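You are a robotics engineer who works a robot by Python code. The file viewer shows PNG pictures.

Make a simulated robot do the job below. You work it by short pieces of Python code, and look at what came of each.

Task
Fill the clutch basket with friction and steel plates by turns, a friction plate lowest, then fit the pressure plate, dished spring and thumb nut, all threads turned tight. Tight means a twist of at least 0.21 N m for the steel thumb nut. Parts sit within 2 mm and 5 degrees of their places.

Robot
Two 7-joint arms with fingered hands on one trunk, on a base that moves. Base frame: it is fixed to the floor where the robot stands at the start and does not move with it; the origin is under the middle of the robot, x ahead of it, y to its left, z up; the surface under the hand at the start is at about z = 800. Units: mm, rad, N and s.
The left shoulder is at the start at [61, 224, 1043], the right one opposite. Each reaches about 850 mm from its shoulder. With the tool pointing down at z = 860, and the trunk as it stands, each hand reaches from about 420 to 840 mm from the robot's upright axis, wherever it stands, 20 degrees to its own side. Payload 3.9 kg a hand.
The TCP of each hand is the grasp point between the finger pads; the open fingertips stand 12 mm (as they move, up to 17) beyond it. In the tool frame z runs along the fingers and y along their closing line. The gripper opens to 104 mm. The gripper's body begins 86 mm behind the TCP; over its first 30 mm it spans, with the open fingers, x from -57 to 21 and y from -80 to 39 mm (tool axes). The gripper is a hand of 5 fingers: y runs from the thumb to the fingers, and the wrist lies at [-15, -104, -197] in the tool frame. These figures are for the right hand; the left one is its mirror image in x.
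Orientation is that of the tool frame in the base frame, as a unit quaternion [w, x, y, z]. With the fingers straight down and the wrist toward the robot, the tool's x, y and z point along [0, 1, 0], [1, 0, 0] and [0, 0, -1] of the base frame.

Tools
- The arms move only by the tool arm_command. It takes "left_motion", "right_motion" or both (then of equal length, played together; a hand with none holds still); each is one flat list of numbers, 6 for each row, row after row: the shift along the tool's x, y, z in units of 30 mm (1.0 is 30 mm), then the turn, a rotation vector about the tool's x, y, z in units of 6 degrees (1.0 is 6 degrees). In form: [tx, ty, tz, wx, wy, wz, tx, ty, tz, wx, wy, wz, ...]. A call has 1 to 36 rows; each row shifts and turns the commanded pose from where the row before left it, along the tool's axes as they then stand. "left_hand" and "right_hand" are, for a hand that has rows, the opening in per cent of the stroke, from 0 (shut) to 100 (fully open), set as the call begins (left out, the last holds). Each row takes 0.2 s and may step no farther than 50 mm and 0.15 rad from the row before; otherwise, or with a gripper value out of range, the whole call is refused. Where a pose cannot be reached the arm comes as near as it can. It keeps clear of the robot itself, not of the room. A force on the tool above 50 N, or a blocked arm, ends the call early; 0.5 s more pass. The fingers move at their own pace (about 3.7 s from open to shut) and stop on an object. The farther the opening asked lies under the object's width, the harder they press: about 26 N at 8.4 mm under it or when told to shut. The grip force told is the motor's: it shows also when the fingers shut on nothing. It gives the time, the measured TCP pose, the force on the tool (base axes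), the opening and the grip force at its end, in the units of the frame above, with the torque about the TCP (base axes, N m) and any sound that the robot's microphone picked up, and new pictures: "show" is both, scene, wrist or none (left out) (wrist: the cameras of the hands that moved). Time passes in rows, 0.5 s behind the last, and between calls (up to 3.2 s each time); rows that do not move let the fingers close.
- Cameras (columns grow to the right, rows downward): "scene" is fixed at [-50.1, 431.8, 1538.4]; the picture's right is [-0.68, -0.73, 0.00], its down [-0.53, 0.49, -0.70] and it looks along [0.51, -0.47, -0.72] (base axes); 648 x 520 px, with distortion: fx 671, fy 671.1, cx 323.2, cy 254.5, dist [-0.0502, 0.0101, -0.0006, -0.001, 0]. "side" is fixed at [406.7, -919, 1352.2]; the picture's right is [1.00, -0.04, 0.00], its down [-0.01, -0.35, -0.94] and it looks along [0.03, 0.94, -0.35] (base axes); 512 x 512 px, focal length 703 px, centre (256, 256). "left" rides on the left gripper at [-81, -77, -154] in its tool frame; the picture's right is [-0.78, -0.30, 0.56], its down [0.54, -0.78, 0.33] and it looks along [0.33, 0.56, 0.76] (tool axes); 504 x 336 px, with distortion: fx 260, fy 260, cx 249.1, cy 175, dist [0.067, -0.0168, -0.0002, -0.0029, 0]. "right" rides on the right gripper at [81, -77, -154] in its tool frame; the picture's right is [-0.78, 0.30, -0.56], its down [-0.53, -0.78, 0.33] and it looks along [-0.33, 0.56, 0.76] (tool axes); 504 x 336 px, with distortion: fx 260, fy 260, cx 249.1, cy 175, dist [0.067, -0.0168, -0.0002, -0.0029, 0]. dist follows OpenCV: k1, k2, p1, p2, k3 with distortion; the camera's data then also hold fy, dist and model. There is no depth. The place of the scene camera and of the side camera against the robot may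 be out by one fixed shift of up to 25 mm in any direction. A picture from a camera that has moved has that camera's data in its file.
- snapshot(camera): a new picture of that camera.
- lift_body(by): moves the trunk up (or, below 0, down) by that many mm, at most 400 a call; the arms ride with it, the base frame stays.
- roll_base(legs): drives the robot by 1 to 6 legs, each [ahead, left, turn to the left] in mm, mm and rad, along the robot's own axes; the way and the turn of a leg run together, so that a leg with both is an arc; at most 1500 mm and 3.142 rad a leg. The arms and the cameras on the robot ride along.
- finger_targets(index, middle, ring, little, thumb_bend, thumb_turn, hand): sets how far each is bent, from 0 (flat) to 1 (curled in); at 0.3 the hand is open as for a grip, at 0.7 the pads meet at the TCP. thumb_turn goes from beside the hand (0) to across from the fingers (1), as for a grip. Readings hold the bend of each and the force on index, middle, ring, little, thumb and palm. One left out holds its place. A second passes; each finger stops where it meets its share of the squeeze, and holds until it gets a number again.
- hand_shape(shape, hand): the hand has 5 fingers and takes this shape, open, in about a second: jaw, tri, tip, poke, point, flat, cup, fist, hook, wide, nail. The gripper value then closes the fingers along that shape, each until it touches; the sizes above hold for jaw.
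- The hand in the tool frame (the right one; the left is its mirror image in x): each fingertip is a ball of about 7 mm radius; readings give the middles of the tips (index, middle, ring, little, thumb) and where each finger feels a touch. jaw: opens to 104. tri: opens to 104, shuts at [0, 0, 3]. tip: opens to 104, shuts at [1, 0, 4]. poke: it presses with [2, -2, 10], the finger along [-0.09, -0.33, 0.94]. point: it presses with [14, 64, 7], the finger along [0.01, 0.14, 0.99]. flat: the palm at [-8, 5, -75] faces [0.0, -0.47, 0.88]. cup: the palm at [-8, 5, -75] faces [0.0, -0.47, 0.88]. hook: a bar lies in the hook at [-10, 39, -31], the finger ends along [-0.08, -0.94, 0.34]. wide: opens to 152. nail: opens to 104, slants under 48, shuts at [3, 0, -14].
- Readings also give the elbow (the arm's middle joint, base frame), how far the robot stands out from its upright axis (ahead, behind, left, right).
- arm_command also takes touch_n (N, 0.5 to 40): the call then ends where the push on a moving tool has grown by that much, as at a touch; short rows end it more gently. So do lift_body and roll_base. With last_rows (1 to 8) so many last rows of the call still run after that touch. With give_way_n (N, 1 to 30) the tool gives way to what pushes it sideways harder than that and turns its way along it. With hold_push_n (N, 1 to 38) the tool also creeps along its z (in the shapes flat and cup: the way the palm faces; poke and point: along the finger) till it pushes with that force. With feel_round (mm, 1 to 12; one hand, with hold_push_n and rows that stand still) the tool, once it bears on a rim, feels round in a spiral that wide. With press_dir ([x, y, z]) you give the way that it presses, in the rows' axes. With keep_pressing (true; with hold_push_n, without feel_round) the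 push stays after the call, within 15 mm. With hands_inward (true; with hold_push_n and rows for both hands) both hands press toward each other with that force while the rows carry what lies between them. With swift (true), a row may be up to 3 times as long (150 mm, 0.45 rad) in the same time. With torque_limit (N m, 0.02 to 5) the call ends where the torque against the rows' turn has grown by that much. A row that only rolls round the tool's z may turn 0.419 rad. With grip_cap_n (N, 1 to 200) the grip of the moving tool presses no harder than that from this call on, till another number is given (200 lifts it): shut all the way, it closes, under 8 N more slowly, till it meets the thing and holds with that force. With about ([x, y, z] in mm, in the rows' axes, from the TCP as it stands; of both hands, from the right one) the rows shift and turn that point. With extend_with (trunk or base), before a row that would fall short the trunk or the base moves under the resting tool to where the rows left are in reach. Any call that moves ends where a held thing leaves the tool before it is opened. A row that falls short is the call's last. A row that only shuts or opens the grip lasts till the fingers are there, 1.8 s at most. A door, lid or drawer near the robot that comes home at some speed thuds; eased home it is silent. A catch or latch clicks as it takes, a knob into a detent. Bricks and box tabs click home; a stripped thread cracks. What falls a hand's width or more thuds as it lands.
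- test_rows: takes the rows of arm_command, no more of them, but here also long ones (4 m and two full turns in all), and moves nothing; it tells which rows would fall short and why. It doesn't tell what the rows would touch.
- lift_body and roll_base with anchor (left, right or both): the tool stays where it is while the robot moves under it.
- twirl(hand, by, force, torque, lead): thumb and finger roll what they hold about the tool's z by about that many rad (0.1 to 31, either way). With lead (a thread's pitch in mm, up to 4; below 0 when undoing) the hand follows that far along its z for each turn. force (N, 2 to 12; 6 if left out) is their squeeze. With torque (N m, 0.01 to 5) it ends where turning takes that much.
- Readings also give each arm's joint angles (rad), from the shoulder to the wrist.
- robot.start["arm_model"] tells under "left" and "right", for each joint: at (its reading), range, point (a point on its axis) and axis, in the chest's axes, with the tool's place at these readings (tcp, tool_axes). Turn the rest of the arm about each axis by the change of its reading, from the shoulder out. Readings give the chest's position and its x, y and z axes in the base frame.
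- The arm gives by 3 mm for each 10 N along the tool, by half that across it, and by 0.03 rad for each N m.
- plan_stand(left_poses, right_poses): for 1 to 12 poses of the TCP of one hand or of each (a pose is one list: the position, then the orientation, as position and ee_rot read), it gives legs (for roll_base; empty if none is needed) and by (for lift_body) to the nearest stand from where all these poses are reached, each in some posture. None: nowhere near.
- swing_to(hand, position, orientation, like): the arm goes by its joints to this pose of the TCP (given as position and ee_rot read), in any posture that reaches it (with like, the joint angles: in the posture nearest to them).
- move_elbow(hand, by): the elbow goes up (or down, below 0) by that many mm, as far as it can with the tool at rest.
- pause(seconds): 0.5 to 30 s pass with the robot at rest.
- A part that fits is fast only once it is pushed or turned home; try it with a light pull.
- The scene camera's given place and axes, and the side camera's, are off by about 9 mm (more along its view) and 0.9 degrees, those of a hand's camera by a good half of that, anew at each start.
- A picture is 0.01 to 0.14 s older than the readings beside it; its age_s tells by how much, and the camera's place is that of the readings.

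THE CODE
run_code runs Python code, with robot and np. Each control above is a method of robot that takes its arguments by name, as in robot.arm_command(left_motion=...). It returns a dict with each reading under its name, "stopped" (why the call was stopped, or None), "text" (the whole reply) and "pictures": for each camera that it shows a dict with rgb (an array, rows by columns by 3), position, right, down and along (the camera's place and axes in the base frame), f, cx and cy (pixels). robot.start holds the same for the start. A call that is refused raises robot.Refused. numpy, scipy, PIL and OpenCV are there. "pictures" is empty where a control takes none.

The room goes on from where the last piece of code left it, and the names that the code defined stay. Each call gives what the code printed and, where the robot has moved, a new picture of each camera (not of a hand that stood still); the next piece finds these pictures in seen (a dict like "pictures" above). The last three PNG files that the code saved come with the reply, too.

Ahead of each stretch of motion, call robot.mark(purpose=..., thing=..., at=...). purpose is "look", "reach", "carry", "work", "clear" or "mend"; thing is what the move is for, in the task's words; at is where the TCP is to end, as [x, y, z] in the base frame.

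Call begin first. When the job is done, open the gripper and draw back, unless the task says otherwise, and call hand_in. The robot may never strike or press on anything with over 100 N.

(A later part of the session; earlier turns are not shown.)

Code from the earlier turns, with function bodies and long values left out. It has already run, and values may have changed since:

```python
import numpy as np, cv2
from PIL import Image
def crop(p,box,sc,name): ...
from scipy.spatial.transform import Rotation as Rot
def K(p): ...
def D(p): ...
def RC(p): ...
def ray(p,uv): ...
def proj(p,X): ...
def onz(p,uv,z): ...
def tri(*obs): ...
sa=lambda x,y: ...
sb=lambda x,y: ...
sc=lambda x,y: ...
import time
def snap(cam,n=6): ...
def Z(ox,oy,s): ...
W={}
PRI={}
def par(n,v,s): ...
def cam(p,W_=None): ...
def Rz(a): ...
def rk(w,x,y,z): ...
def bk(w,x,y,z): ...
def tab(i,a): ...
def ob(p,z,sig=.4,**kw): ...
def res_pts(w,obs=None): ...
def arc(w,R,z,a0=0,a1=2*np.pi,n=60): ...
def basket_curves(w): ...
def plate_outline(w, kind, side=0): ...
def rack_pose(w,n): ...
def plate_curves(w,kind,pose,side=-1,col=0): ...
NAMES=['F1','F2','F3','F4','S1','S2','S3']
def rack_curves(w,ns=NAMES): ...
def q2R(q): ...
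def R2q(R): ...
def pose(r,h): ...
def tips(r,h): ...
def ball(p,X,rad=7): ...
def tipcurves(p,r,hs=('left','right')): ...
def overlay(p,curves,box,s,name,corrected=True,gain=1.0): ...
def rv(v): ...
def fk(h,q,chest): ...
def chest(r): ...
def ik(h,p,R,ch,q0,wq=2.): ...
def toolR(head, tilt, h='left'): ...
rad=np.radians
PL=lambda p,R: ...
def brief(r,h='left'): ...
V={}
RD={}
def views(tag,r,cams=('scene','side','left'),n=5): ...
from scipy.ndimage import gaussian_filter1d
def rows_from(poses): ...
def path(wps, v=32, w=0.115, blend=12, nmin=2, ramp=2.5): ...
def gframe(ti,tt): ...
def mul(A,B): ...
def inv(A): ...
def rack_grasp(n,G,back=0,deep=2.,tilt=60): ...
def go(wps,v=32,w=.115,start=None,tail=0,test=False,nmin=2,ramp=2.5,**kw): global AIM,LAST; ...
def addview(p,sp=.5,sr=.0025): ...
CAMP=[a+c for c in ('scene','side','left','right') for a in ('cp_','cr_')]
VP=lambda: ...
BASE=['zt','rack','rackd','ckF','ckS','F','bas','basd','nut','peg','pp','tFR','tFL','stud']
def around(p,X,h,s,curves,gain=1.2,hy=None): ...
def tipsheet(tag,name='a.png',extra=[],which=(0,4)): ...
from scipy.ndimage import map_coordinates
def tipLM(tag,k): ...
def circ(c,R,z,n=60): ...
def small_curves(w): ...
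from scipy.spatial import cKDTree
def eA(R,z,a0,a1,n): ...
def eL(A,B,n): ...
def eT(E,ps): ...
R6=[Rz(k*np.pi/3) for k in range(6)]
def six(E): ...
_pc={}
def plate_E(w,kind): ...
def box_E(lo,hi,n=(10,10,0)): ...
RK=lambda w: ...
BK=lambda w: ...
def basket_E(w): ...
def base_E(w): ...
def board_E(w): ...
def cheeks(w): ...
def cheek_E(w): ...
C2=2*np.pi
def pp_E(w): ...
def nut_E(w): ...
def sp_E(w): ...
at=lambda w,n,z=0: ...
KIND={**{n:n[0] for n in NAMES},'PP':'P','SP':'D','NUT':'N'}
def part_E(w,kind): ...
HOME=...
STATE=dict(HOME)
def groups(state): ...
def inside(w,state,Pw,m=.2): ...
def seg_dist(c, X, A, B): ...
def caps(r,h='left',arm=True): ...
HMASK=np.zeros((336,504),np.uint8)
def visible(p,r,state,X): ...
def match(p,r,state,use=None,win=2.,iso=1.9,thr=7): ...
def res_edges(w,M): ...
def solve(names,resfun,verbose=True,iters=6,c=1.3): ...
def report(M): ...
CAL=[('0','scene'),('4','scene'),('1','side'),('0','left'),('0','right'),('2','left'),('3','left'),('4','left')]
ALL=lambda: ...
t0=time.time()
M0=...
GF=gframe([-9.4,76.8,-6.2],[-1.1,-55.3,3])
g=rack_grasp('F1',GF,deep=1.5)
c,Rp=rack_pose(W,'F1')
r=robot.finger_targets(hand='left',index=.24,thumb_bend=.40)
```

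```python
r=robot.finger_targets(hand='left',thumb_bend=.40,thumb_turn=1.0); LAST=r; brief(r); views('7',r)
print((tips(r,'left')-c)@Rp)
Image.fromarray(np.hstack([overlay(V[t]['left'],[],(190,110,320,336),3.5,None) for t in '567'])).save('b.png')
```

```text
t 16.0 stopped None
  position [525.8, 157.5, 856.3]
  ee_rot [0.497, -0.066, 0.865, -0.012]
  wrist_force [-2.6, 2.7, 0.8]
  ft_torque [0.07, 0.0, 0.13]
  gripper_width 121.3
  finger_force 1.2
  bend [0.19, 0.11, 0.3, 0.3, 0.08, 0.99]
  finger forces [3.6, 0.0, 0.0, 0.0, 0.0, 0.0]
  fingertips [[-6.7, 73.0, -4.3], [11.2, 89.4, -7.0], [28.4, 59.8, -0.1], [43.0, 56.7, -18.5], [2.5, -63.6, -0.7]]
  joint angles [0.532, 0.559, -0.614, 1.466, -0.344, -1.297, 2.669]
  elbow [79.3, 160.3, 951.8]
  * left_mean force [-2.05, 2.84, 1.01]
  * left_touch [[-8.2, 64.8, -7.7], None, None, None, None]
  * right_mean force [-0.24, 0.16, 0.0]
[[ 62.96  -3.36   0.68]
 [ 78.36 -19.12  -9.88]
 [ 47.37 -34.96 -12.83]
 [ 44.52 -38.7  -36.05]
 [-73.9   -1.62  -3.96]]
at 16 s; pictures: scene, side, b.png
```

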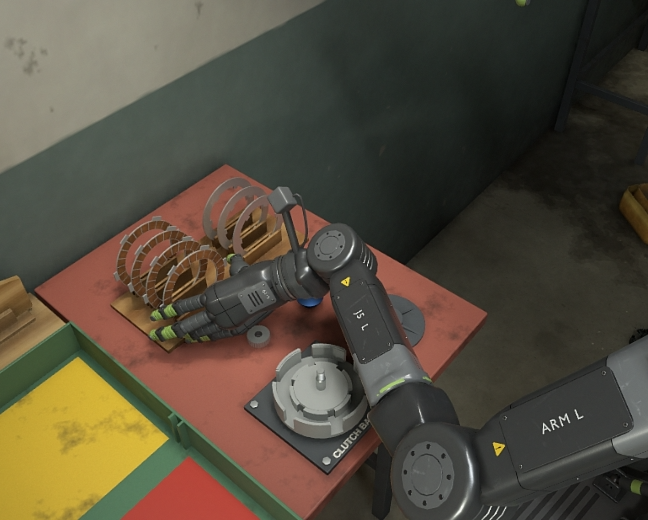

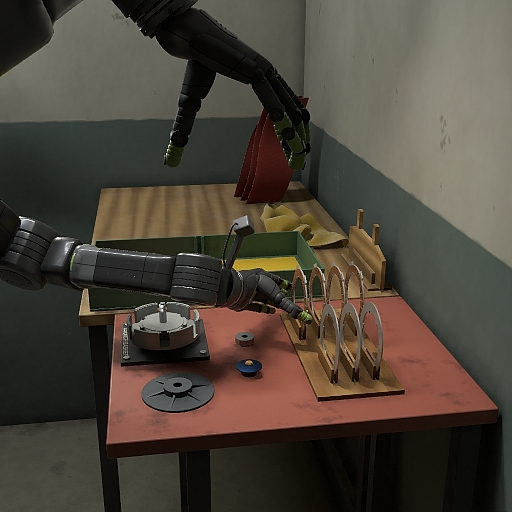

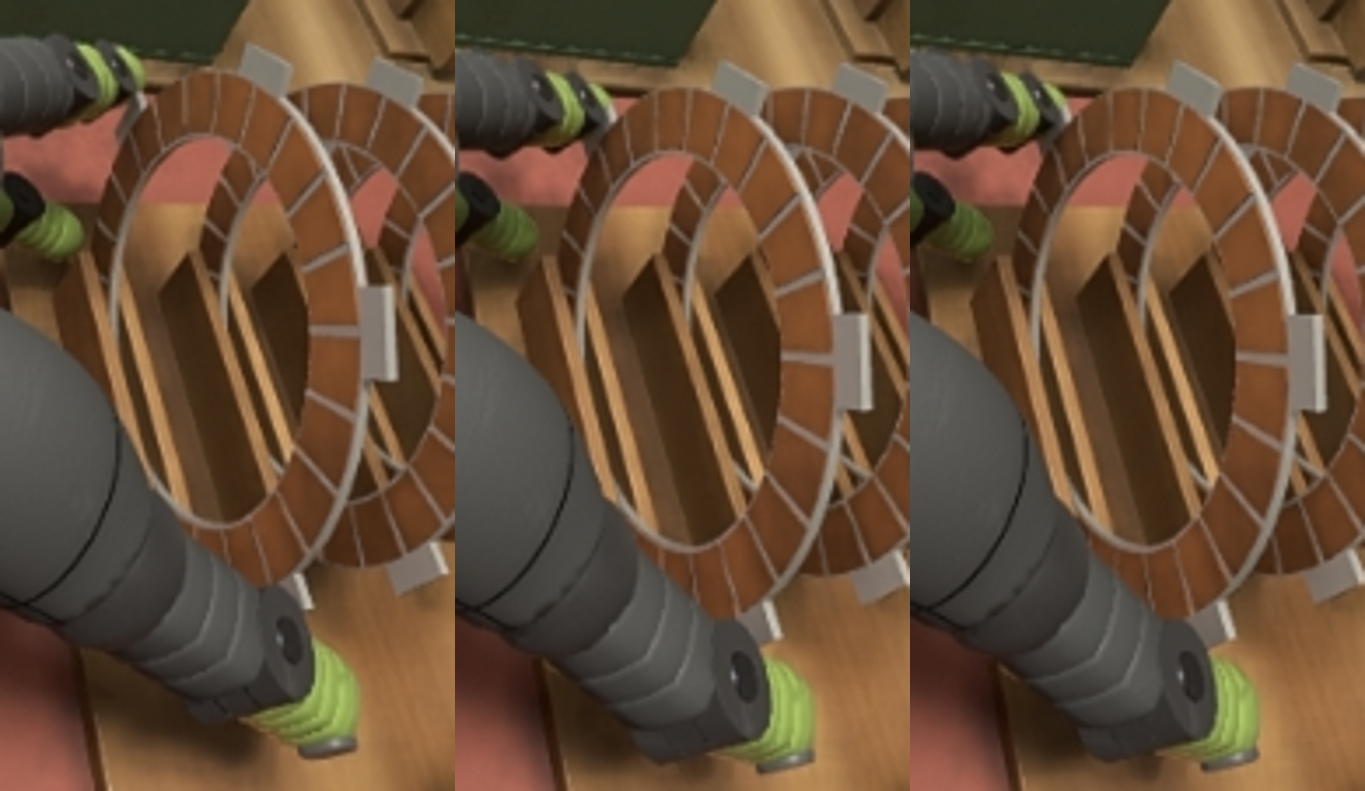

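```python
ims=[]
for t in '234567':
    im=overlay(V[t]['left'],[],(145,185,305,336),2.8,None,gain=1.8 if t in '23' else 1.2)
    for x in range(0,448,56): cv2.line(im,(x,0),(x,430),(255,255,0),1); cv2.line(im,(0,x),(448,x),(255,255,0),1)
    ims.append(im)
Image.fromarray(np.vstack([np.hstack(ims[:3]),np.hstack(ims[3:])])).save('a.png')
print(r['text'])
```

```text
clock: 16.0
left_position: [525.8, 157.5, 856.3]
left_ee_rot: [0.497, -0.066, 0.865, -0.012]
left_wrist_force: [-2.6, 2.7, 0.8]
left_mean force: [-2.05, 2.84, 1.01]
left_ft_torque: [0.07, 0.0, 0.13]
left_gripper_width: 121.3
left_finger_force: 1.2
left_shape: fingers
left_bend: [0.19, 0.11, 0.3, 0.3, 0.08, 0.99]
left_finger forces: [3.6, 0.0, 0.0, 0.0, 0.0, 0.0]
left_fingertips: [[-6.7, 73.0, -4.3], [11.2, 89.4, -7.0], [28.4, 59.8, -0.1], [43.0, 56.7, -18.5], [2.5, -63.6, -0.7]]
left_touch: [[-8.2, 64.8, -7.7], -, -, -, -]
left_joint angles: [0.532, 0.559, -0.614, 1.466, -0.344, -1.297, 2.669]
left_elbow: [79.3, 160.3, 951.8]
right_position: [412.7, -241.5, 1197.8]
right_ee_rot: [0.0, 0.706, 0.708, 0.001]
right_wrist_force: [0.3, 0.6, -0.2]
right_mean force: [-0.24, 0.16, 0.0]
right_ft_torque: [0.0, 0.01, 0.0]
right_gripper_width: 103.6
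right_finger_force: 0.1
right_shape: jaw
right_bend: [0.3, 0.3, 0.3, 0.3, 0.3, 0.97]
right_finger forces: [0.1, 0.1, 0.0, 0.0, 0.0, 0.0]
right_fingertips: [[6.3, 58.6, 2.6], [-10.9, 58.8, 3.6], [-28.1, 58.9, 0.0], [-42.8, 57.3, -19.2], [0.8, -58.7, 1.6]]
right_joint angles: [1.955, 0.33, -1.395, 1.59, -1.845, 1.651, -1.916]
right_elbow: [222.5, -539.2, 1306.9]
trunk travel left (down, up): [-308.0, 83.0]
robot x, y, heading: [-91.7, -229.0, -0.0]
stands out: [633.0, 362.0, 482.0, 375.0]
chest position: [-111.2, -224.3, 1194.4]
chest axes: [[0.9996, 0.0021, -0.0271], [-0.0021, 1.0, -0.0013], [0.0271, 0.0014, 0.9996]]
at 16 s; pictures: a.png
```

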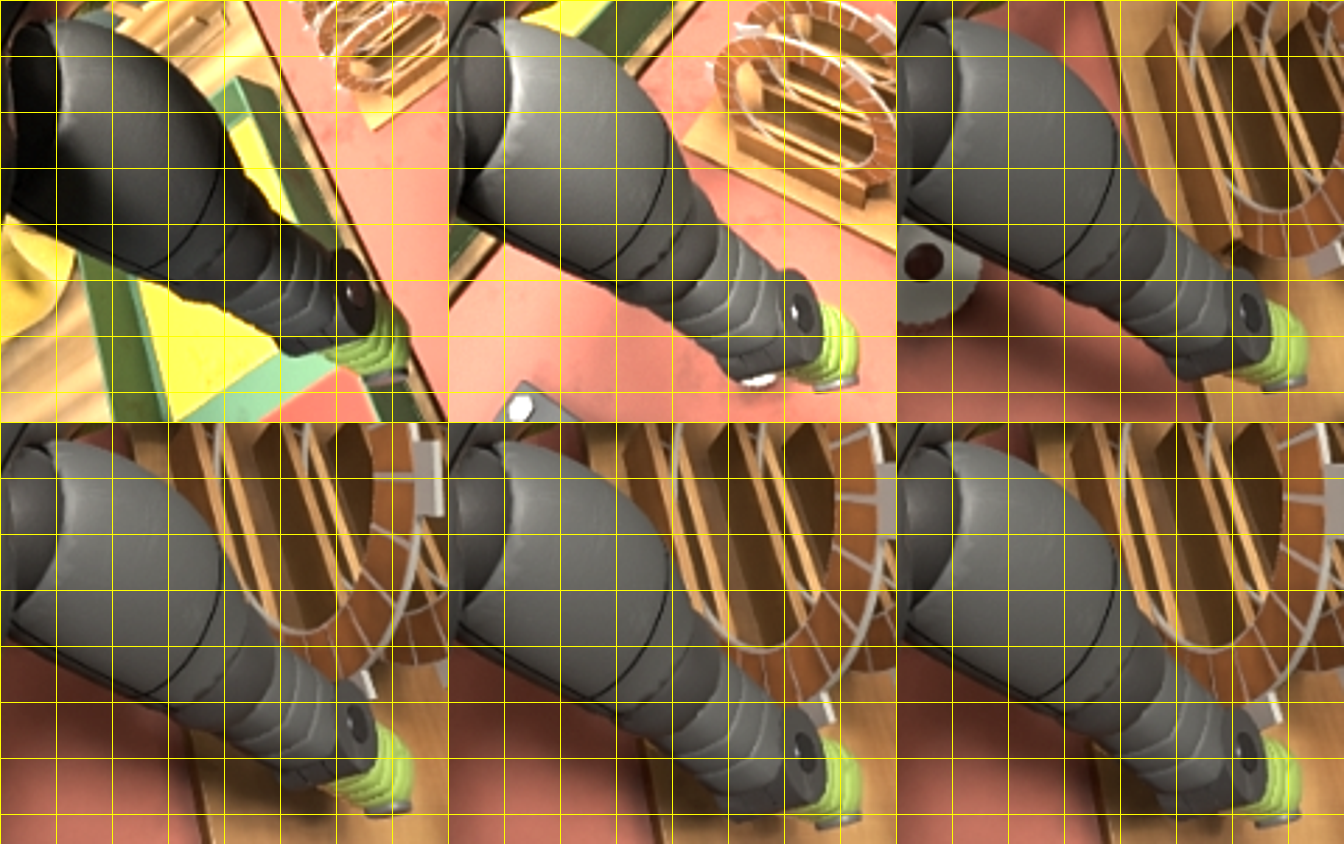

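```python
def line_pose(ti,tt,Xi,Xt,zdir):
    y=(Xi-Xt)/np.linalg.norm(Xi-Xt); z=zdir-y*(y@zdir); z/=np.linalg.norm(z); Rg=np.c_[np.cross(y,z),y,z]
    R=Rg@gframe(ti,tt)[1].T; return Xt-R@np.array(tt),R
Xi=tips(r,'left')[0]+pose(r,'left')[1]@W['tipo0']+[0,0,1.]
zd=toolR(W['rack'][2]+rad(90),rad(60))[:,2]
g=line_pose(np.array([-6.3,68,-1.5])+W['tipo0'],np.array([2,-63.7,-.4])+W['tipo4'],Xi,c+Rp@[-68,0,1.5],zd)
print(g[0]-pose(r,'left')[0],np.degrees(Rot.from_matrix(g[1]@pose(r,'left')[1].T).as_rotvec()))
r=go([g],v=2.5,tail=2); brief(r); views('8',r)
print((tips(r,'left')-c)@Rp)
tipsheet('8',extra=rack_curves(W,['F1']))
```

```text
[0.29 6.24 1.46] [ 0.74 -0.33  2.63]
rows 8 err [0.61 0.86 0.94] [ 0.13 -0.24 -0.13]
t 17.9 stopped None
  position [526.7, 164.6, 858.7]
  ee_rot [0.502, -0.081, 0.861, 0.005]
  wrist_force [-2.2, 0.0, 1.8]
  ft_torque [0.03, 0.0, 0.17]
  gripper_width 119.4
  finger_force 3.7
  bend [0.23, 0.11, 0.3, 0.3, 0.05, 0.99]
  finger forces [4.9, 0.0, 0.1, 0.1, 2.3, 0.1]
  fingertips [[-5.0, 68.2, -0.9], [11.2, 89.4, -7.0], [28.4, 59.8, -0.1], [43.0, 56.7, -18.5], [2.1, -66.4, -1.7]]
  joint angles [0.552, 0.55, -0.632, 1.442, -0.367, -1.33, 2.7]
  elbow [83.9, 157.5, 953.1]
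  * left_mean force [-2.85, 1.0, 0.1]
  * left_touch [[-7.1, 59.8, -5.8], None, None, None, [0.7, -59.1, -4.8]]
  * right_mean force [-0.12, 0.11, -0.3]
  * left joints allow a turn about the tool's z of [3.665, -3.665]
[[ 64.88  -2.74   1.42]
 [ 84.96 -15.7  -11.92]
 [ 54.08 -31.95 -13.31]
 [ 50.26 -36.   -36.34]
 [-69.85   1.07  -0.16]]
0 scene (140, 299, 170, 329)
0 side (276, 270, 306, 300)
0 left (198, 116, 258, 176)
4 scene (214, 242, 244, 272)
4 side (292, 301, 322, 331)
4 left (245, 287, 305, 347)
at 18 s; pictures: scene, left, side, a.png
```

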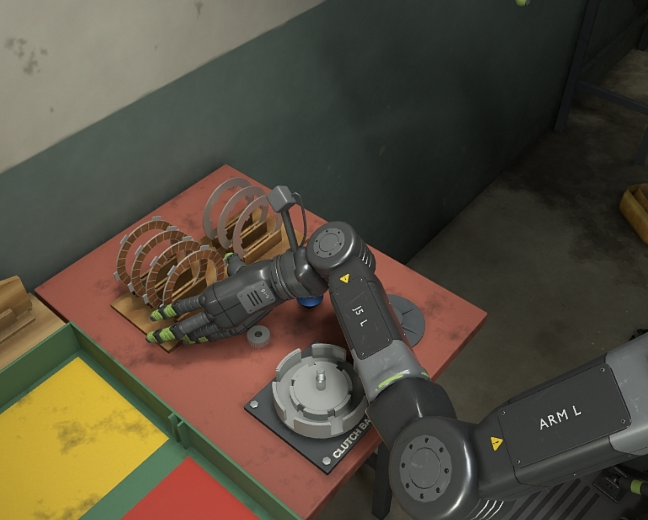

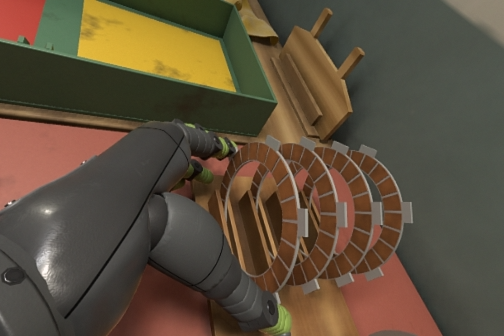

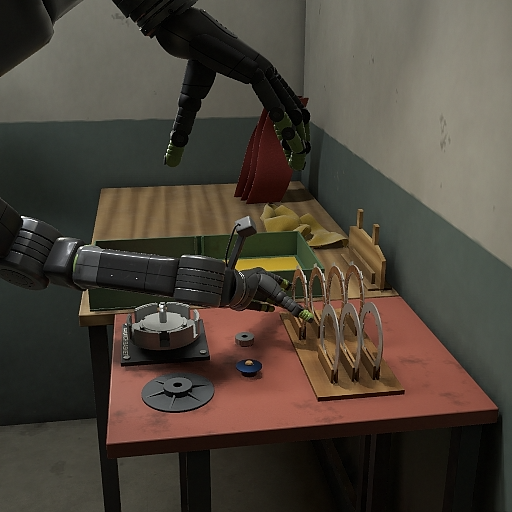

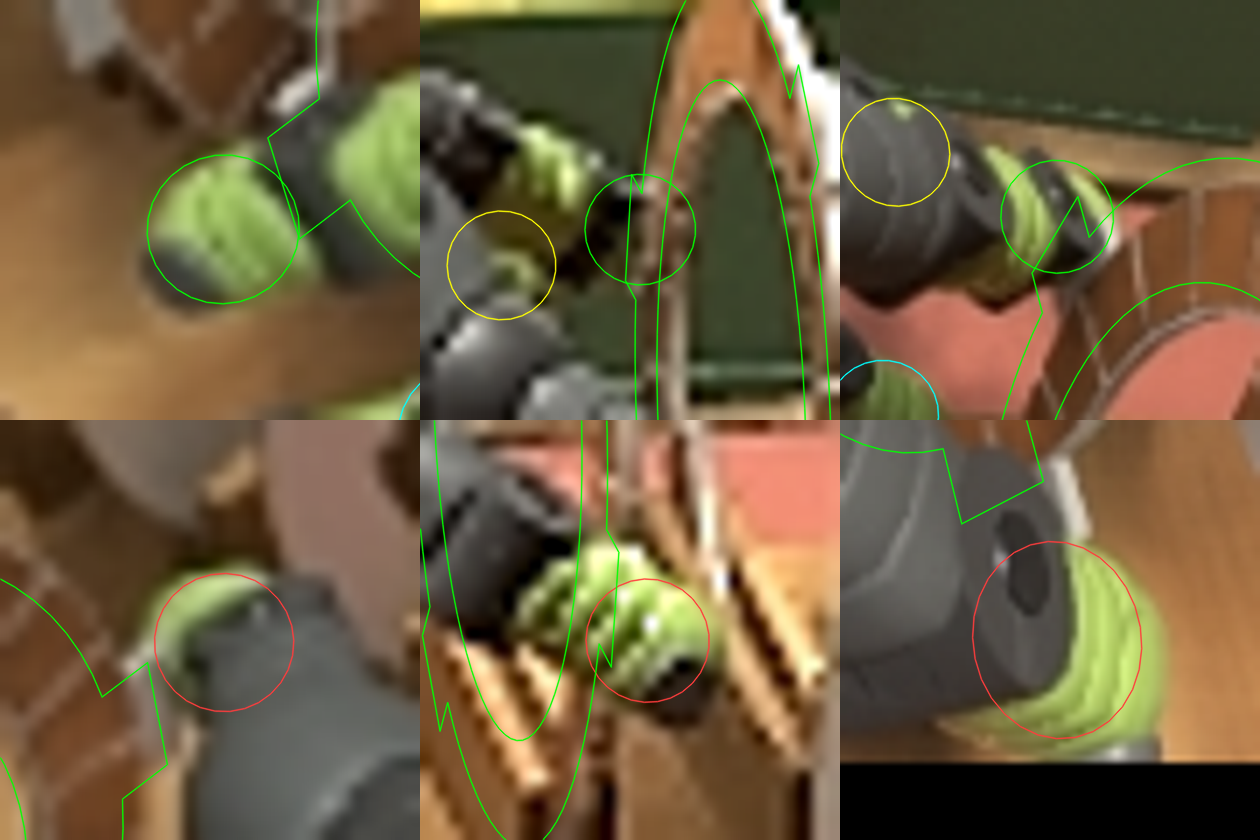

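```python
robot.mark(purpose='carry',thing='friction plate',at=[299,138,850])
p,R=pose(LAST,'left'); XL=Rz(W['rack'][2])[:,0]; YL=Rz(W['rack'][2])[:,1]; UP=np.array([0,0,1.])
r=go([(p-1.0*XL+4*UP,R),(p-0.5*XL+36*UP,R)],v=[3,7],tail=2); brief(r); views('9',r)
def hold(tag,n,init,sp=3,sr=.06):
    k='h'+tag+n; par(k,np.zeros(6),[sp]*3+[sr]*3); return k,(lambda w:(init[0]+w[k][:3],rv(w[k][3:])@init[1]))
def measure(tag,n,init,wins=(5,3,2,1.4),cams=('scene','side','left'),sp=3,sr=.06,quiet=False,selfloc=True):
    k,f=hold(tag,n,init,sp,sr); st=dict(STATE); st[n]=f; r=RD[tag]; vn=[]
    for c in cams:
        if c in('left','right'): addview(V[tag][c]); vn+=['vp_'+tag+c,'vr_'+tag+c]
    for win in wins:
        M=sum([match(V[tag][c],r,st,win=win if c=='left' else max(1.3,win*.6),use=None if c in('left','right') else [n]) for c in cams],[])
        solve([k]+(vn if selfloc else []),lambda w:res_edges(w,M),verbose=(win==wins[-1] and not quiet),iters=3,c=1.3*max(1,win/1.5))
    if not quiet: report(M)
    MM[tag]=(M,k,st); return f(W)
MM={}
def part_curves(n,ps,col=0):
    k=KIND[n]
    if k in 'FS': return plate_curves(W,k,ps,col=col)
    d=W['ppd']; L=dict(P=[(d[0],d[1]),(d[2],W['pp'][2]),(d[3],W['pp'][2])],D=[(W['spd'][0],0),(6.5,3)],N=[(W['nutd'][0],W['nut'][2]),(W['nutd'][1],W['nut'][2])])[k]
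    return [(circ([0,0],a,z)@ps[1].T+ps[0],col) for a,z in L]
def sheet(tag,X,curves,name='a.png',hs=(60,48,110)):
    rows=[]
    for cv in (curves,[]):
        rows.append(np.hstack([cv2.resize(around(V[tag][c],X,h,240/h,cv,gain=1.4 if c=='side' else 1.15)[0],(480,480)) for c,h in zip(('scene','side','left'),hs)]))
    Image.fromarray(np.vstack(rows)).save(name)
H=mul(inv(pose(RD['8'],'left')),(c+Rp@[-1.3,0,1],Rp))
pl=measure('9','F1',mul(pose(r,'left'),H)); H=mul(inv(pose(r,'left')),pl); print(H)
sheet('9',pl[0],part_curves('F1',pl))
```

```text
rows 11 err [ 1.8  -0.44 -6.3 ] [-0.05  0.15 -0.16]
t 19.9 stopped stopped in row 7 (left hand): the held thing left the tool; the commanded pose is now the measured one
  position [528.0, 164.1, 888.4]
  ee_rot [0.501, -0.08, 0.862, 0.004]
  wrist_force [-0.1, -0.8, 0.2]
  ft_torque [0.05, 0.01, -0.02]
  gripper_width 110.9
  finger_force 0.1
  bend [0.27, 0.11, 0.3, 0.3, 0.11, 0.99]
  finger forces [0.1, 0.1, 0.1, 0.0, 0.0, 0.0]
  fingertips [[-5.0, 62.3, 1.0], [11.2, 89.4, -7.0], [28.4, 59.8, -0.1], [43.0, 56.7, -18.5], [2.0, -63.6, -0.7]]
  joint angles [0.567, 0.567, -0.602, 1.515, -0.332, -1.381, 2.635]
  elbow [87.6, 166.0, 958.1]
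  * left joints allow a turn about the tool's z of [3.142, -3.665]
  * stopped in row 7 (left hand) the held thing left the tool; the commanded pose is now the measured one
h9F1 [-2.5067, -0.0897, 1.4906, -0.0031, 0.0226, -0.0247] +- [0.1001, 0.11, 0.1502, 0.002, 0.0018, 0.0021]
vp_9left [-0.214, 1.0011, -1.6714] +- [0.1536, 0.1951, 0.1461]
vr_9left [-0.0014, -0.0015, -0.0007] +- [0.0009, 0.0007, 0.0006]
scene F1:23/0.34
side F1:32/0.24
9left board:18/0.23 F1:95/0.57 F2:98/0.27 F3:140/0.18 F4:98/0.17
(array([-2.5 ,  2.17, -4.3 ]), array([[-0.08, -0.89, -0.44],
       [ 1.  , -0.07, -0.04],
       [ 0.  , -0.45,  0.89]]))
at 20 s; pictures: scene, left, side, a.png
```

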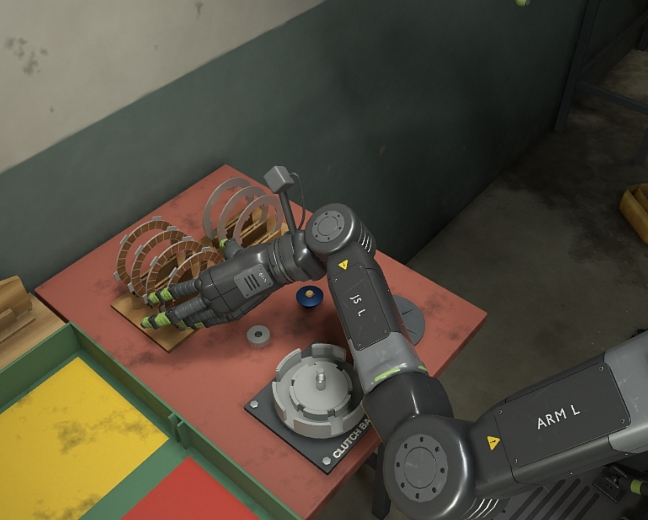

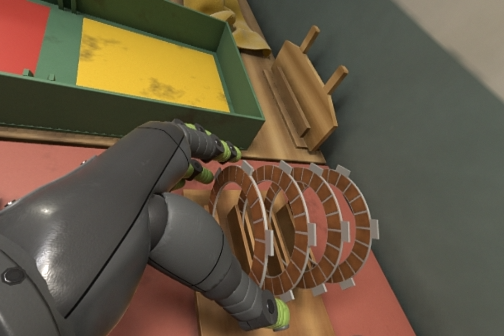

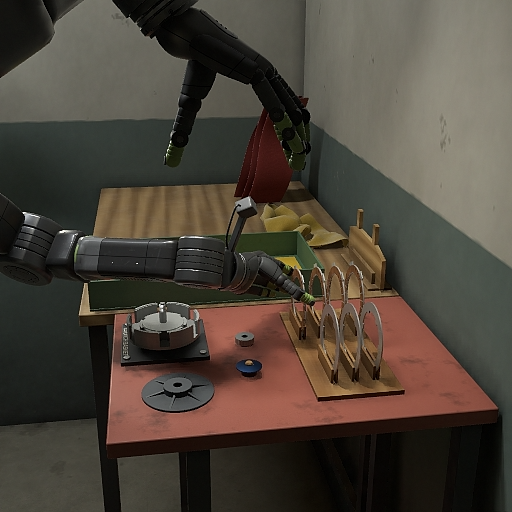

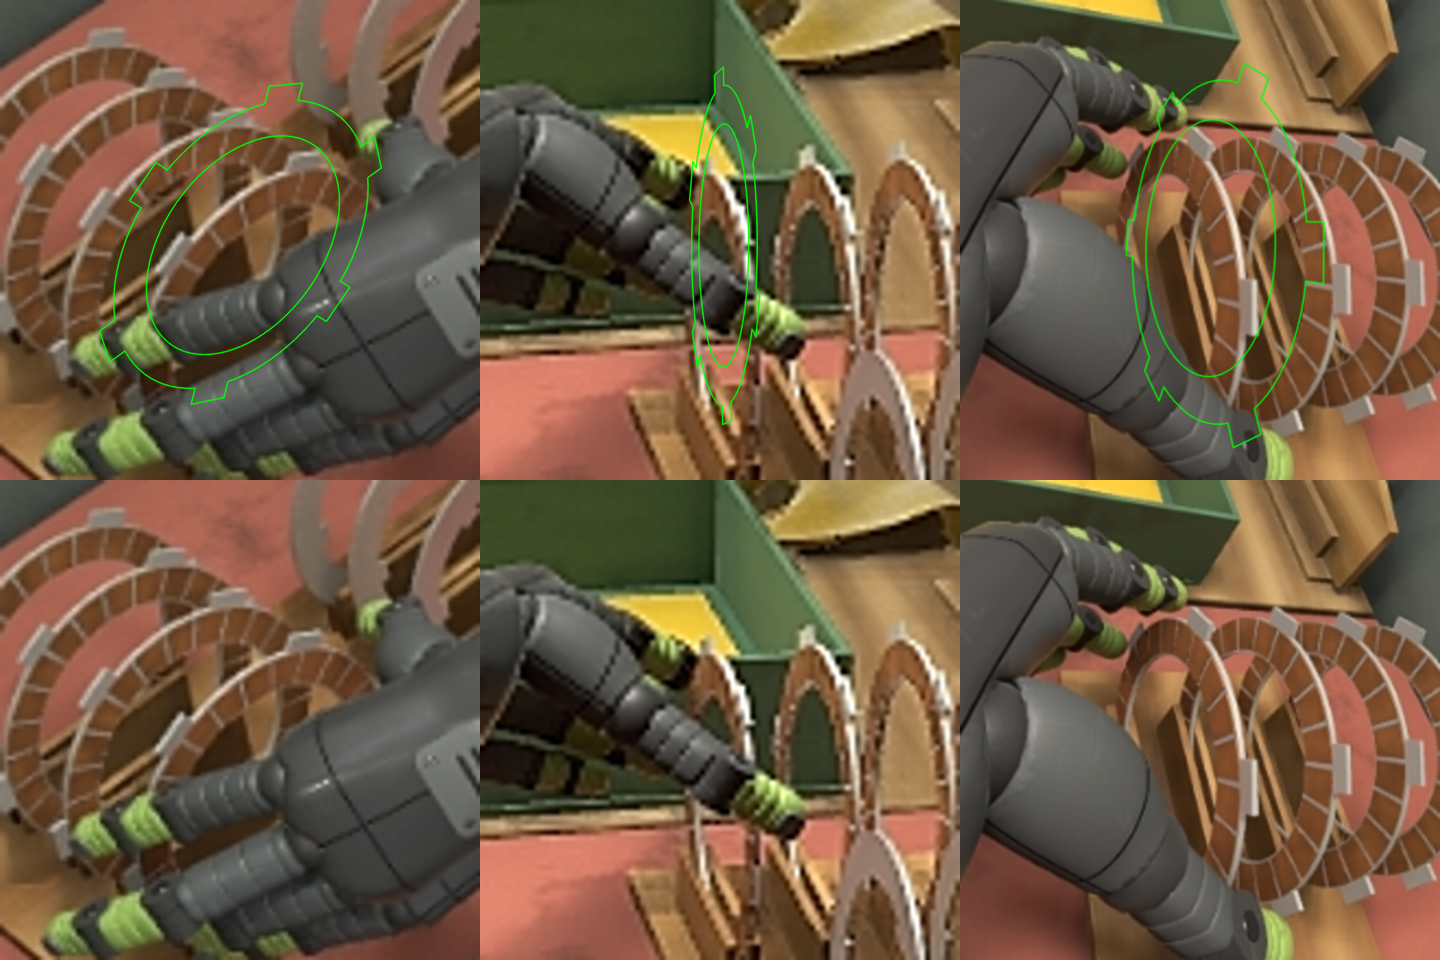

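```python
pl=measure('9','F1',rack_pose(W,'F1'),wins=(4,2.5,1.5,1.4)); print((pl[0]-c)@Rp)
def toolray(tag,cn,uv):
    o,d=ray(cam(V[tag][cn]),uv); p,R=pose(RD[tag],'left'); return R.T@(o-p),R.T@d
def ttri(tag,**kw):
    X,e=tri(*[(cam(V[tag][k]),uv) for k,uv in kw.items()]); p,R=pose(RD[tag],'left'); return R.T@(X-p),e
print('DIP4',ttri('4',scene=Z(157,303,14)(310,118),left=Z(190,101,7)(237,192)))
print('DIP3',ttri('3',side=Z(252,172,14)(182,180),left=Z(191,101,7)(232,205)))
print('thumbIP4',ttri('4',side=Z(264,288,14)(155,90),left=Z(243,280,7)(200,120),scene=Z(238,242,14)(235,185)))
ims=[]
for t in '49':
    T=tips(RD[t],'left'); p,R=pose(RD[t],'left')
    grid=[(np.array([p+R@[-8,y,z] for z in np.linspace(-80,10,5)]),1 if y==60 else 0) for y in range(20,101,20)]+[(np.array([p+R@[-8,y,z] for y in np.linspace(20,100,5)]),1 if z==0 else 0) for z in range(-80,1,20)]
    ims.append(np.hstack([around(V[t][cn],p+R@[-8,60,-35],h,300/h,grid,gain=1.5,hy=h*3//4)[0] for cn,h in(('scene',40),('left',60))]))
Image.fromarray(np.vstack(ims)).save('a.png')
```

```text
h9F1 [-0.5943, -1.8981, 0.0899, -0.0384, -0.0106, 0.0019] +- [0.0985, 0.1342, 0.1428, 0.0027, 0.002, 0.0019]
vp_9left [-0.6326, 0.7325, -1.7708] +- [0.141, 0.1942, 0.1415]
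vr_9left [-0.0022, -0.0025, 0.0008] +- [0.0009, 0.0006, 0.0006]
scene F1:18/0.35
side F1:34/0.56
9left board:17/0.12 F1:90/0.27 F2:130/0.22 F3:136/0.19 F4:100/0.16
[-1.81  0.06 -0.83]
DIP4 (array([-17.43,  70.17, -20.66]), [0.3, 0.3])
DIP3 (array([-15.87,  69.81, -18.47]), [0.4, 0.4])
thumbIP4 (array([-10.2 , -57.58, -18.44]), [0.6, 0.7, 0.8])
at 20 s; pictures: a.png
```

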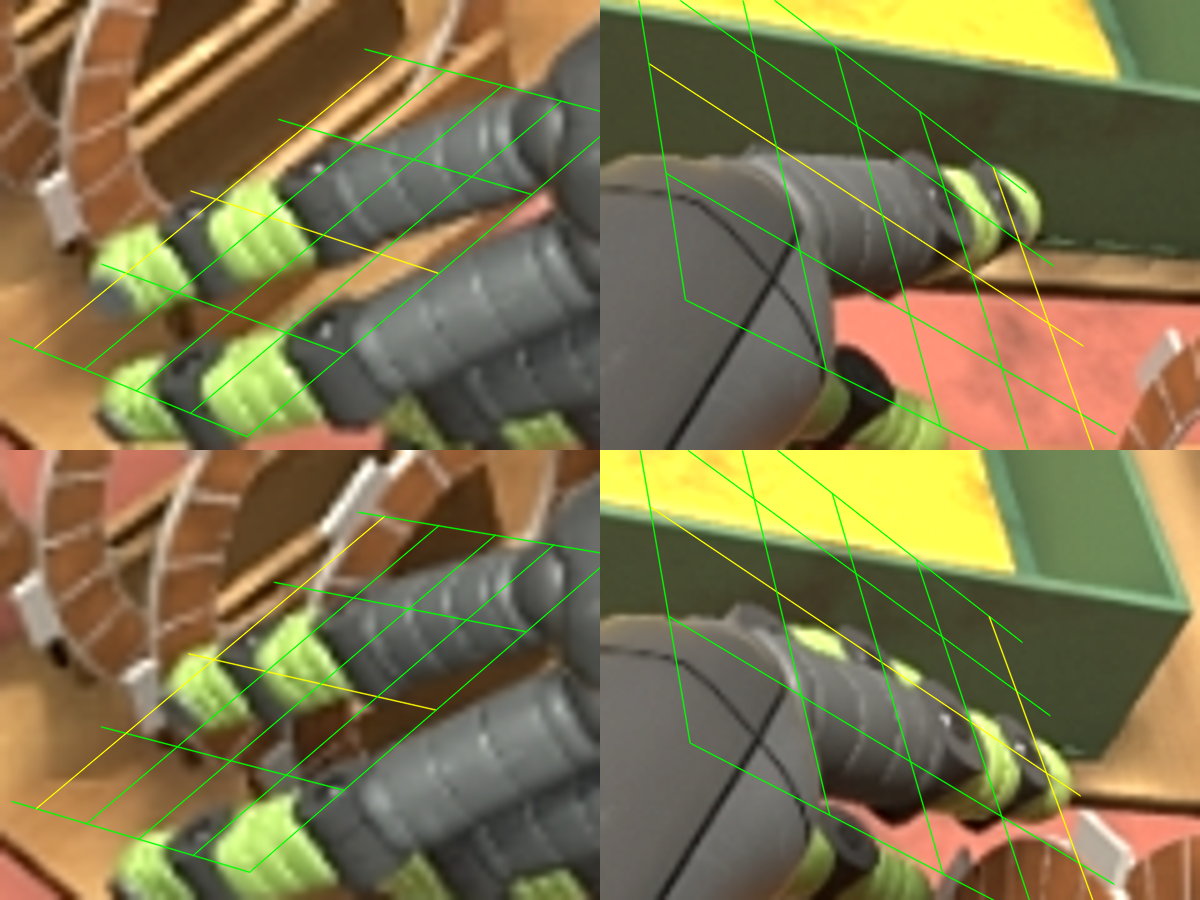

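```python
robot.mark(purpose='mend',thing='friction plate',at=[527,166,866])
r=robot.finger_targets(hand='left',index=.11,middle=.16,ring=.2,little=.22,thumb_bend=.48); LAST=r; brief(r); views('10',r)
pl=measure('10','F1',(c+Rp@[-.8,0,0],Rp),wins=(4,2.5,1.5,1.4),cams=('scene','left'),sp=1.5,sr=.02); print((pl[0]-c)@Rp,Rot.from_matrix(Rp.T@pl[1]).as_rotvec().round(4).tolist())
overlay(V['10']['left'],part_curves('F1',pl),(180,105,340,336),4.5,'a.png')
tipsheet('10','b.png',which=(1,4))
```

```text
t 21.1 stopped None
  position [527.7, 164.4, 888.3]
  ee_rot [0.501, -0.079, 0.862, 0.004]
  wrist_force [0.2, 0.5, 0.3]
  ft_torque [0.01, -0.01, 0.0]
  gripper_width 100.1
  finger_force 0.2
  bend [0.3, 0.16, 0.2, 0.23, 0.17, 0.99]
  finger forces [0.2, 0.1, 0.1, 0.1, 0.0, 0.0]
  fingertips [[-6.9, 57.8, 3.8], [11.8, 82.8, -1.5], [29.3, 73.7, -4.4], [45.8, 61.5, -22.1], [2.4, -56.9, 1.2]]
  joint angles [0.567, 0.569, -0.602, 1.515, -0.332, -1.381, 2.635]
  elbow [87.6, 166.0, 958.1]
  * left_mean force [-0.11, 0.14, 0.12]
  * right_mean force [-0.09, -0.07, -0.05]
h10F1 [0.3458, -1.4177, -1.4611, -0.0449, 0.0001, -0.0205] +- [0.1771, 0.2096, 0.2456, 0.0034, 0.0023, 0.0023]
vp_10left [-0.9135, 0.3642, -1.1456] +- [0.1435, 0.1951, 0.1418]
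vr_10left [-0.002, -0.0024, 0.0005] +- [0.0009, 0.0006, 0.0006]
scene F1:19/0.35
10left board:16/0.23 F1:100/0.40 F2:123/0.23 F3:137/0.19 F4:98/0.15
[-2.25 -1.46  0.21] [0.0057, -0.0219, -0.0439]
1 scene (134, 301, 164, 331)
1 side (270, 260, 300, 290)
1 left (182, 115, 242, 175)
4 scene (206, 231, 236, 261)
4 side (293, 283, 323, 313)
4 left (244, 271, 304, 331)
at 22 s; pictures: scene, left, side, a.png, b.png
```

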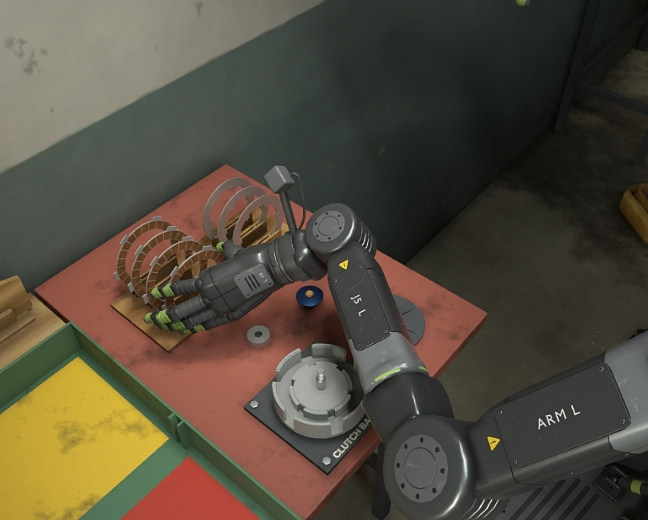

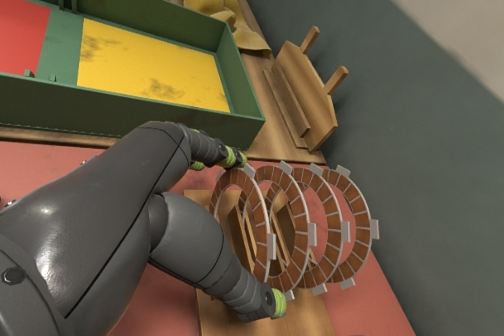

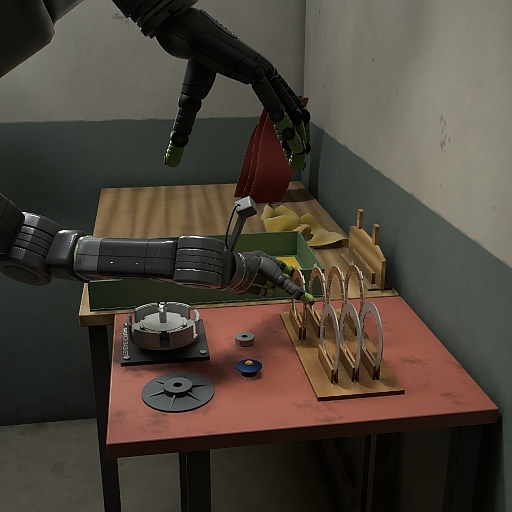

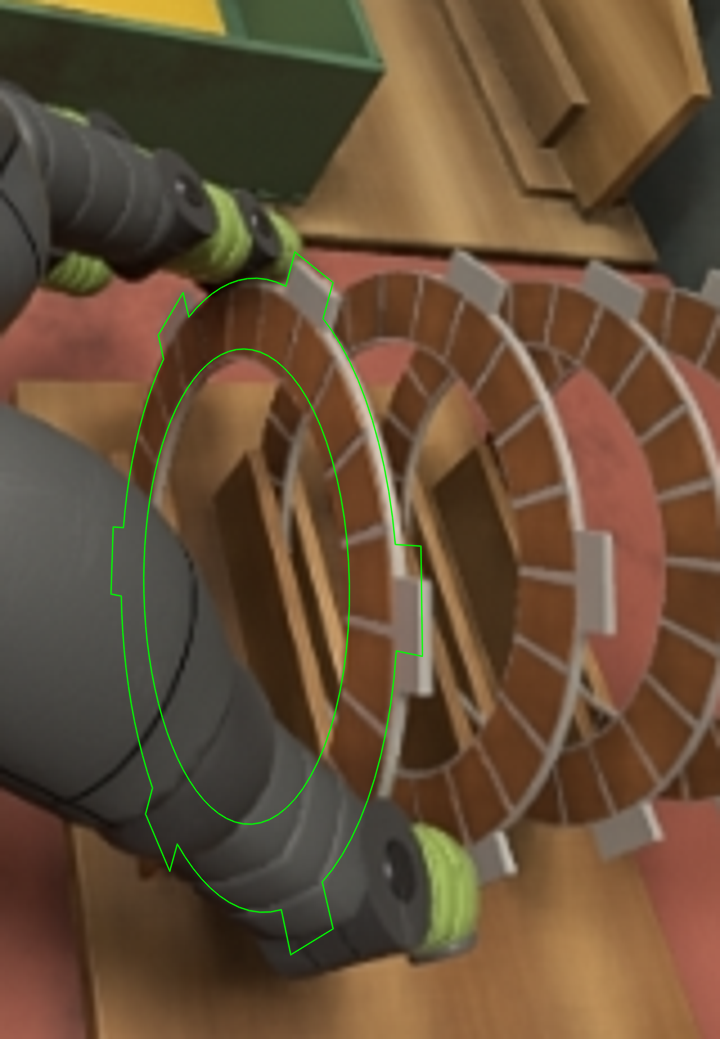

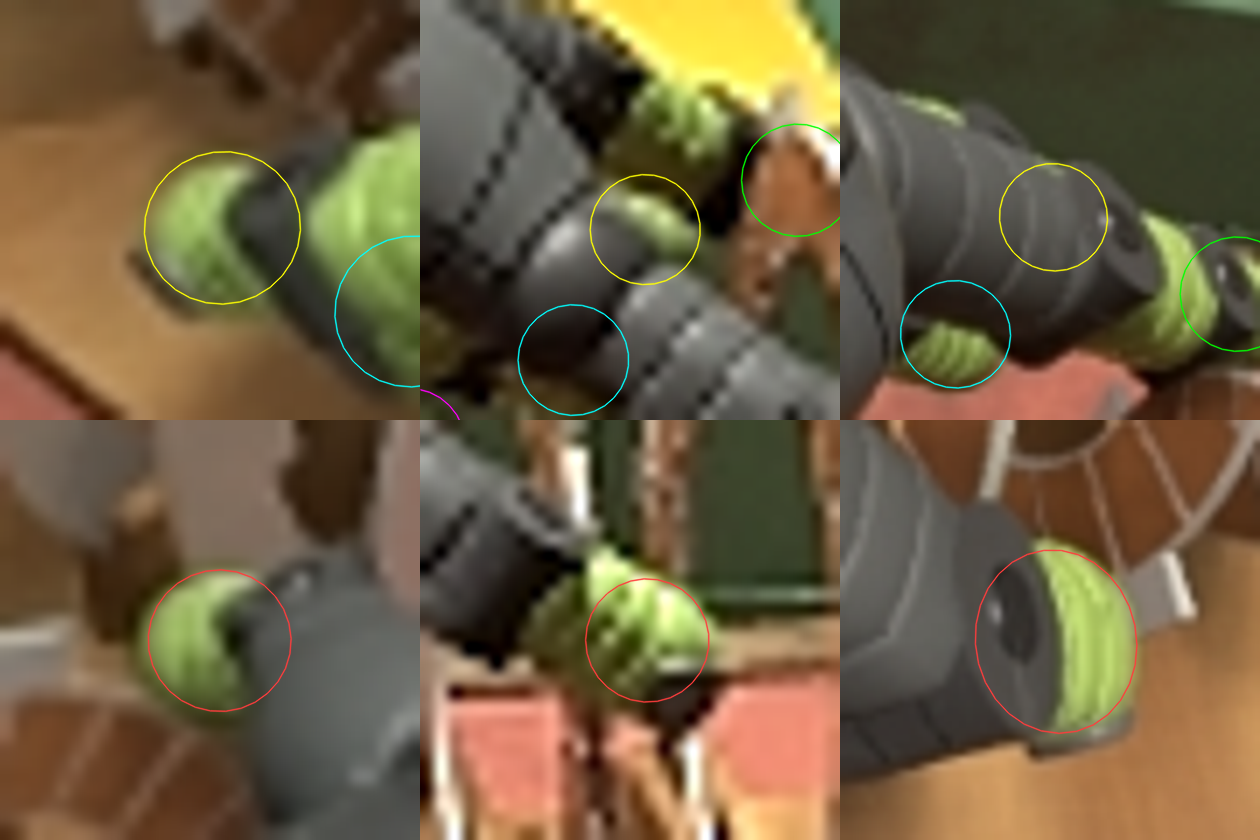

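```python
r=robot.finger_targets(hand='left',index=.11); LAST=r; brief(r); views('11',r)
pl=measure('11','F1',(c+Rp@[-6,0,0],Rp),wins=(4,2.5,1.5,1.4),cams=('scene','left'),sp=1.5,sr=.02); print((pl[0]-c)@Rp,Rot.from_matrix(Rp.T@pl[1]).as_rotvec().round(4).tolist())
overlay(V['11']['left'],part_curves('F1',pl),(180,105,340,336),4.5,'a.png')
```

```text
t 22.5 stopped None
  position [527.8, 164.2, 888.3]
  ee_rot [0.501, -0.08, 0.862, 0.004]
  wrist_force [-0.1, 0.4, 0.4]
  ft_torque [0.01, 0.01, 0.01]
  gripper_width 96.4
  finger_force 0.2
  bend [0.32, 0.16, 0.2, 0.23, 0.18, 0.99]
  finger forces [0.0, 0.0, 0.1, 0.0, 0.1, 0.0]
  fingertips [[-6.8, 55.0, 3.7], [11.8, 82.8, -1.5], [29.3, 73.7, -4.4], [45.7, 63.6, -23.2], [3.4, -55.8, 0.5]]
  joint angles [0.567, 0.569, -0.602, 1.515, -0.332, -1.381, 2.635]
  elbow [87.6, 166.0, 958.1]
  * left_mean force [-0.3, 0.04, -0.13]
  * right_mean force [0.07, -0.13, 0.05]
h11F1 [-0.8519, 0.1138, -0.312, 0.0085, -0.0337, -0.002] +- [0.1209, 0.1179, 0.1682, 0.0021, 0.0021, 0.0019]
vp_11left [-0.9131, 0.3978, -1.1785] +- [0.1391, 0.1879, 0.1386]
vr_11left [-0.0021, -0.0025, 0.0003] +- [0.0009, 0.0006, 0.0006]
scene F1:31/0.17
11left board:18/0.23 F1:114/0.23 F2:130/0.25 F3:137/0.15 F4:98/0.14
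[-5.78 -0.34 -0.82] [-0.0345, -0.0019, 0.0043]
at 23 s; pictures: scene, side, a.png
```

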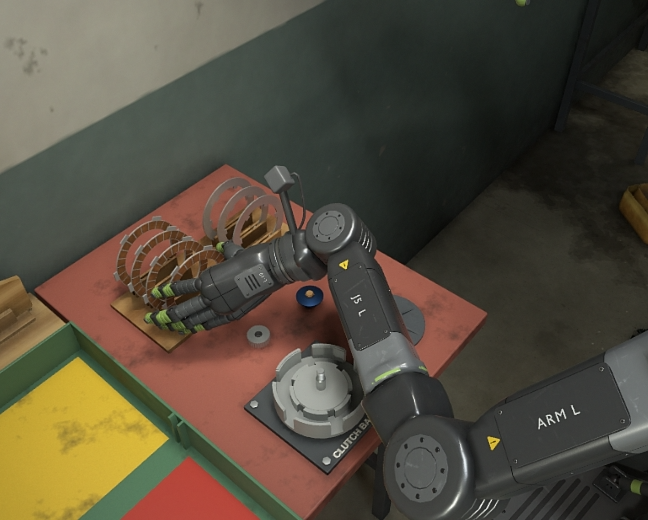

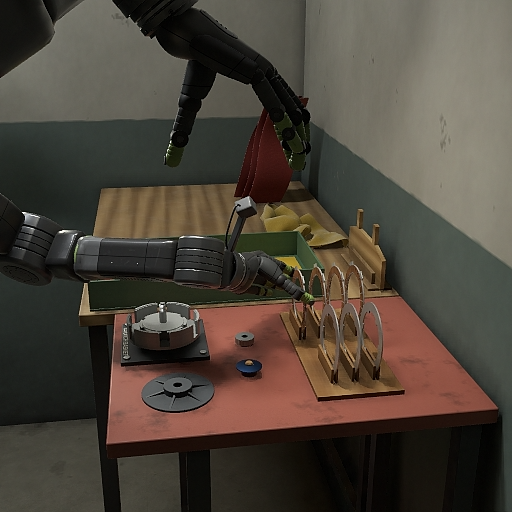

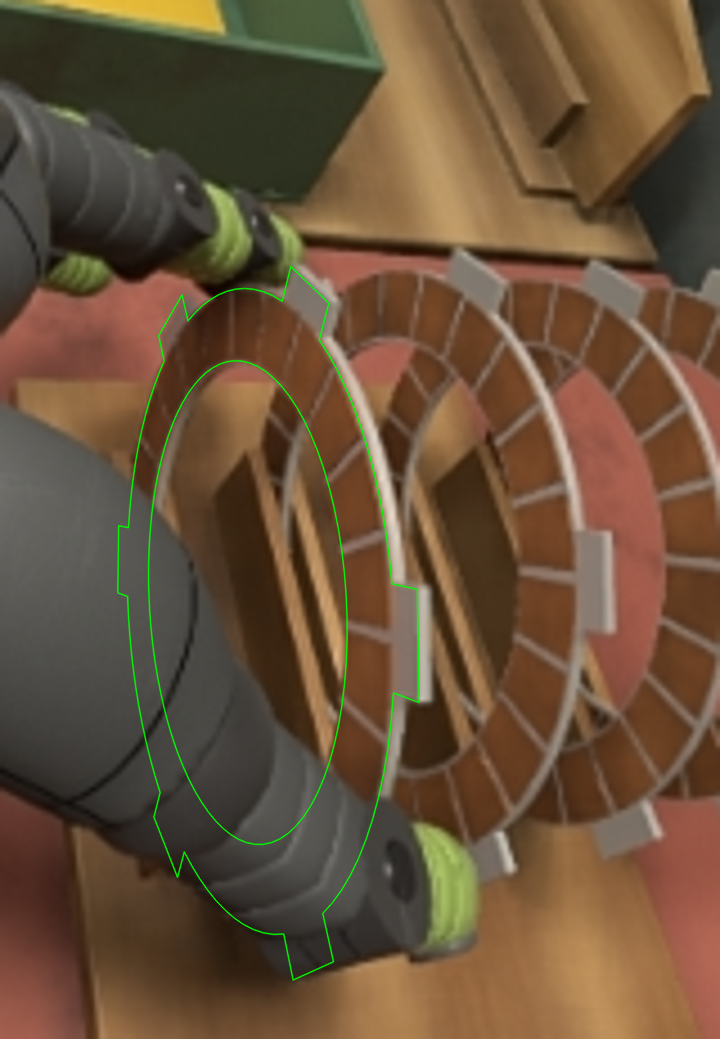

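```python
par('pF1',list((pl[0]-RK(W)[0])@RK(W)[1])+[0,0,0],[2,2,1,.05,.02,.02]); W['pF1'][2]=55.7
r=robot.hand_shape(hand='left',shape='wide'); LAST=r; brief(r); views('12',r)
crop(V['12']['left'],(100,60,340,336),3.5,'a.png')
```

```text
t 23.4 stopped None
  position [527.7, 164.2, 888.3]
  ee_rot [0.501, -0.08, 0.862, 0.004]
  wrist_force [0.0, -0.2, -0.1]
  ft_torque [0.02, 0.0, -0.02]
  gripper_width 147.5
  finger_force 0.0
  bend [0.15, 0.16, 0.14, 0.04, 0.0, 1.0]
  finger forces [0.0, 0.0, 0.0, 0.0, 0.0, 0.0]
  fingertips [[-6.4, 82.6, -12.9], [11.5, 84.2, -12.9], [27.0, 83.1, -15.7], [45.0, 74.9, -33.9], [1.2, -81.8, -12.7]]
  joint angles [0.567, 0.569, -0.602, 1.515, -0.332, -1.381, 2.635]
  elbow [87.6, 166.0, 958.1]
at 23 s; pictures: scene, left, side, a.png
```

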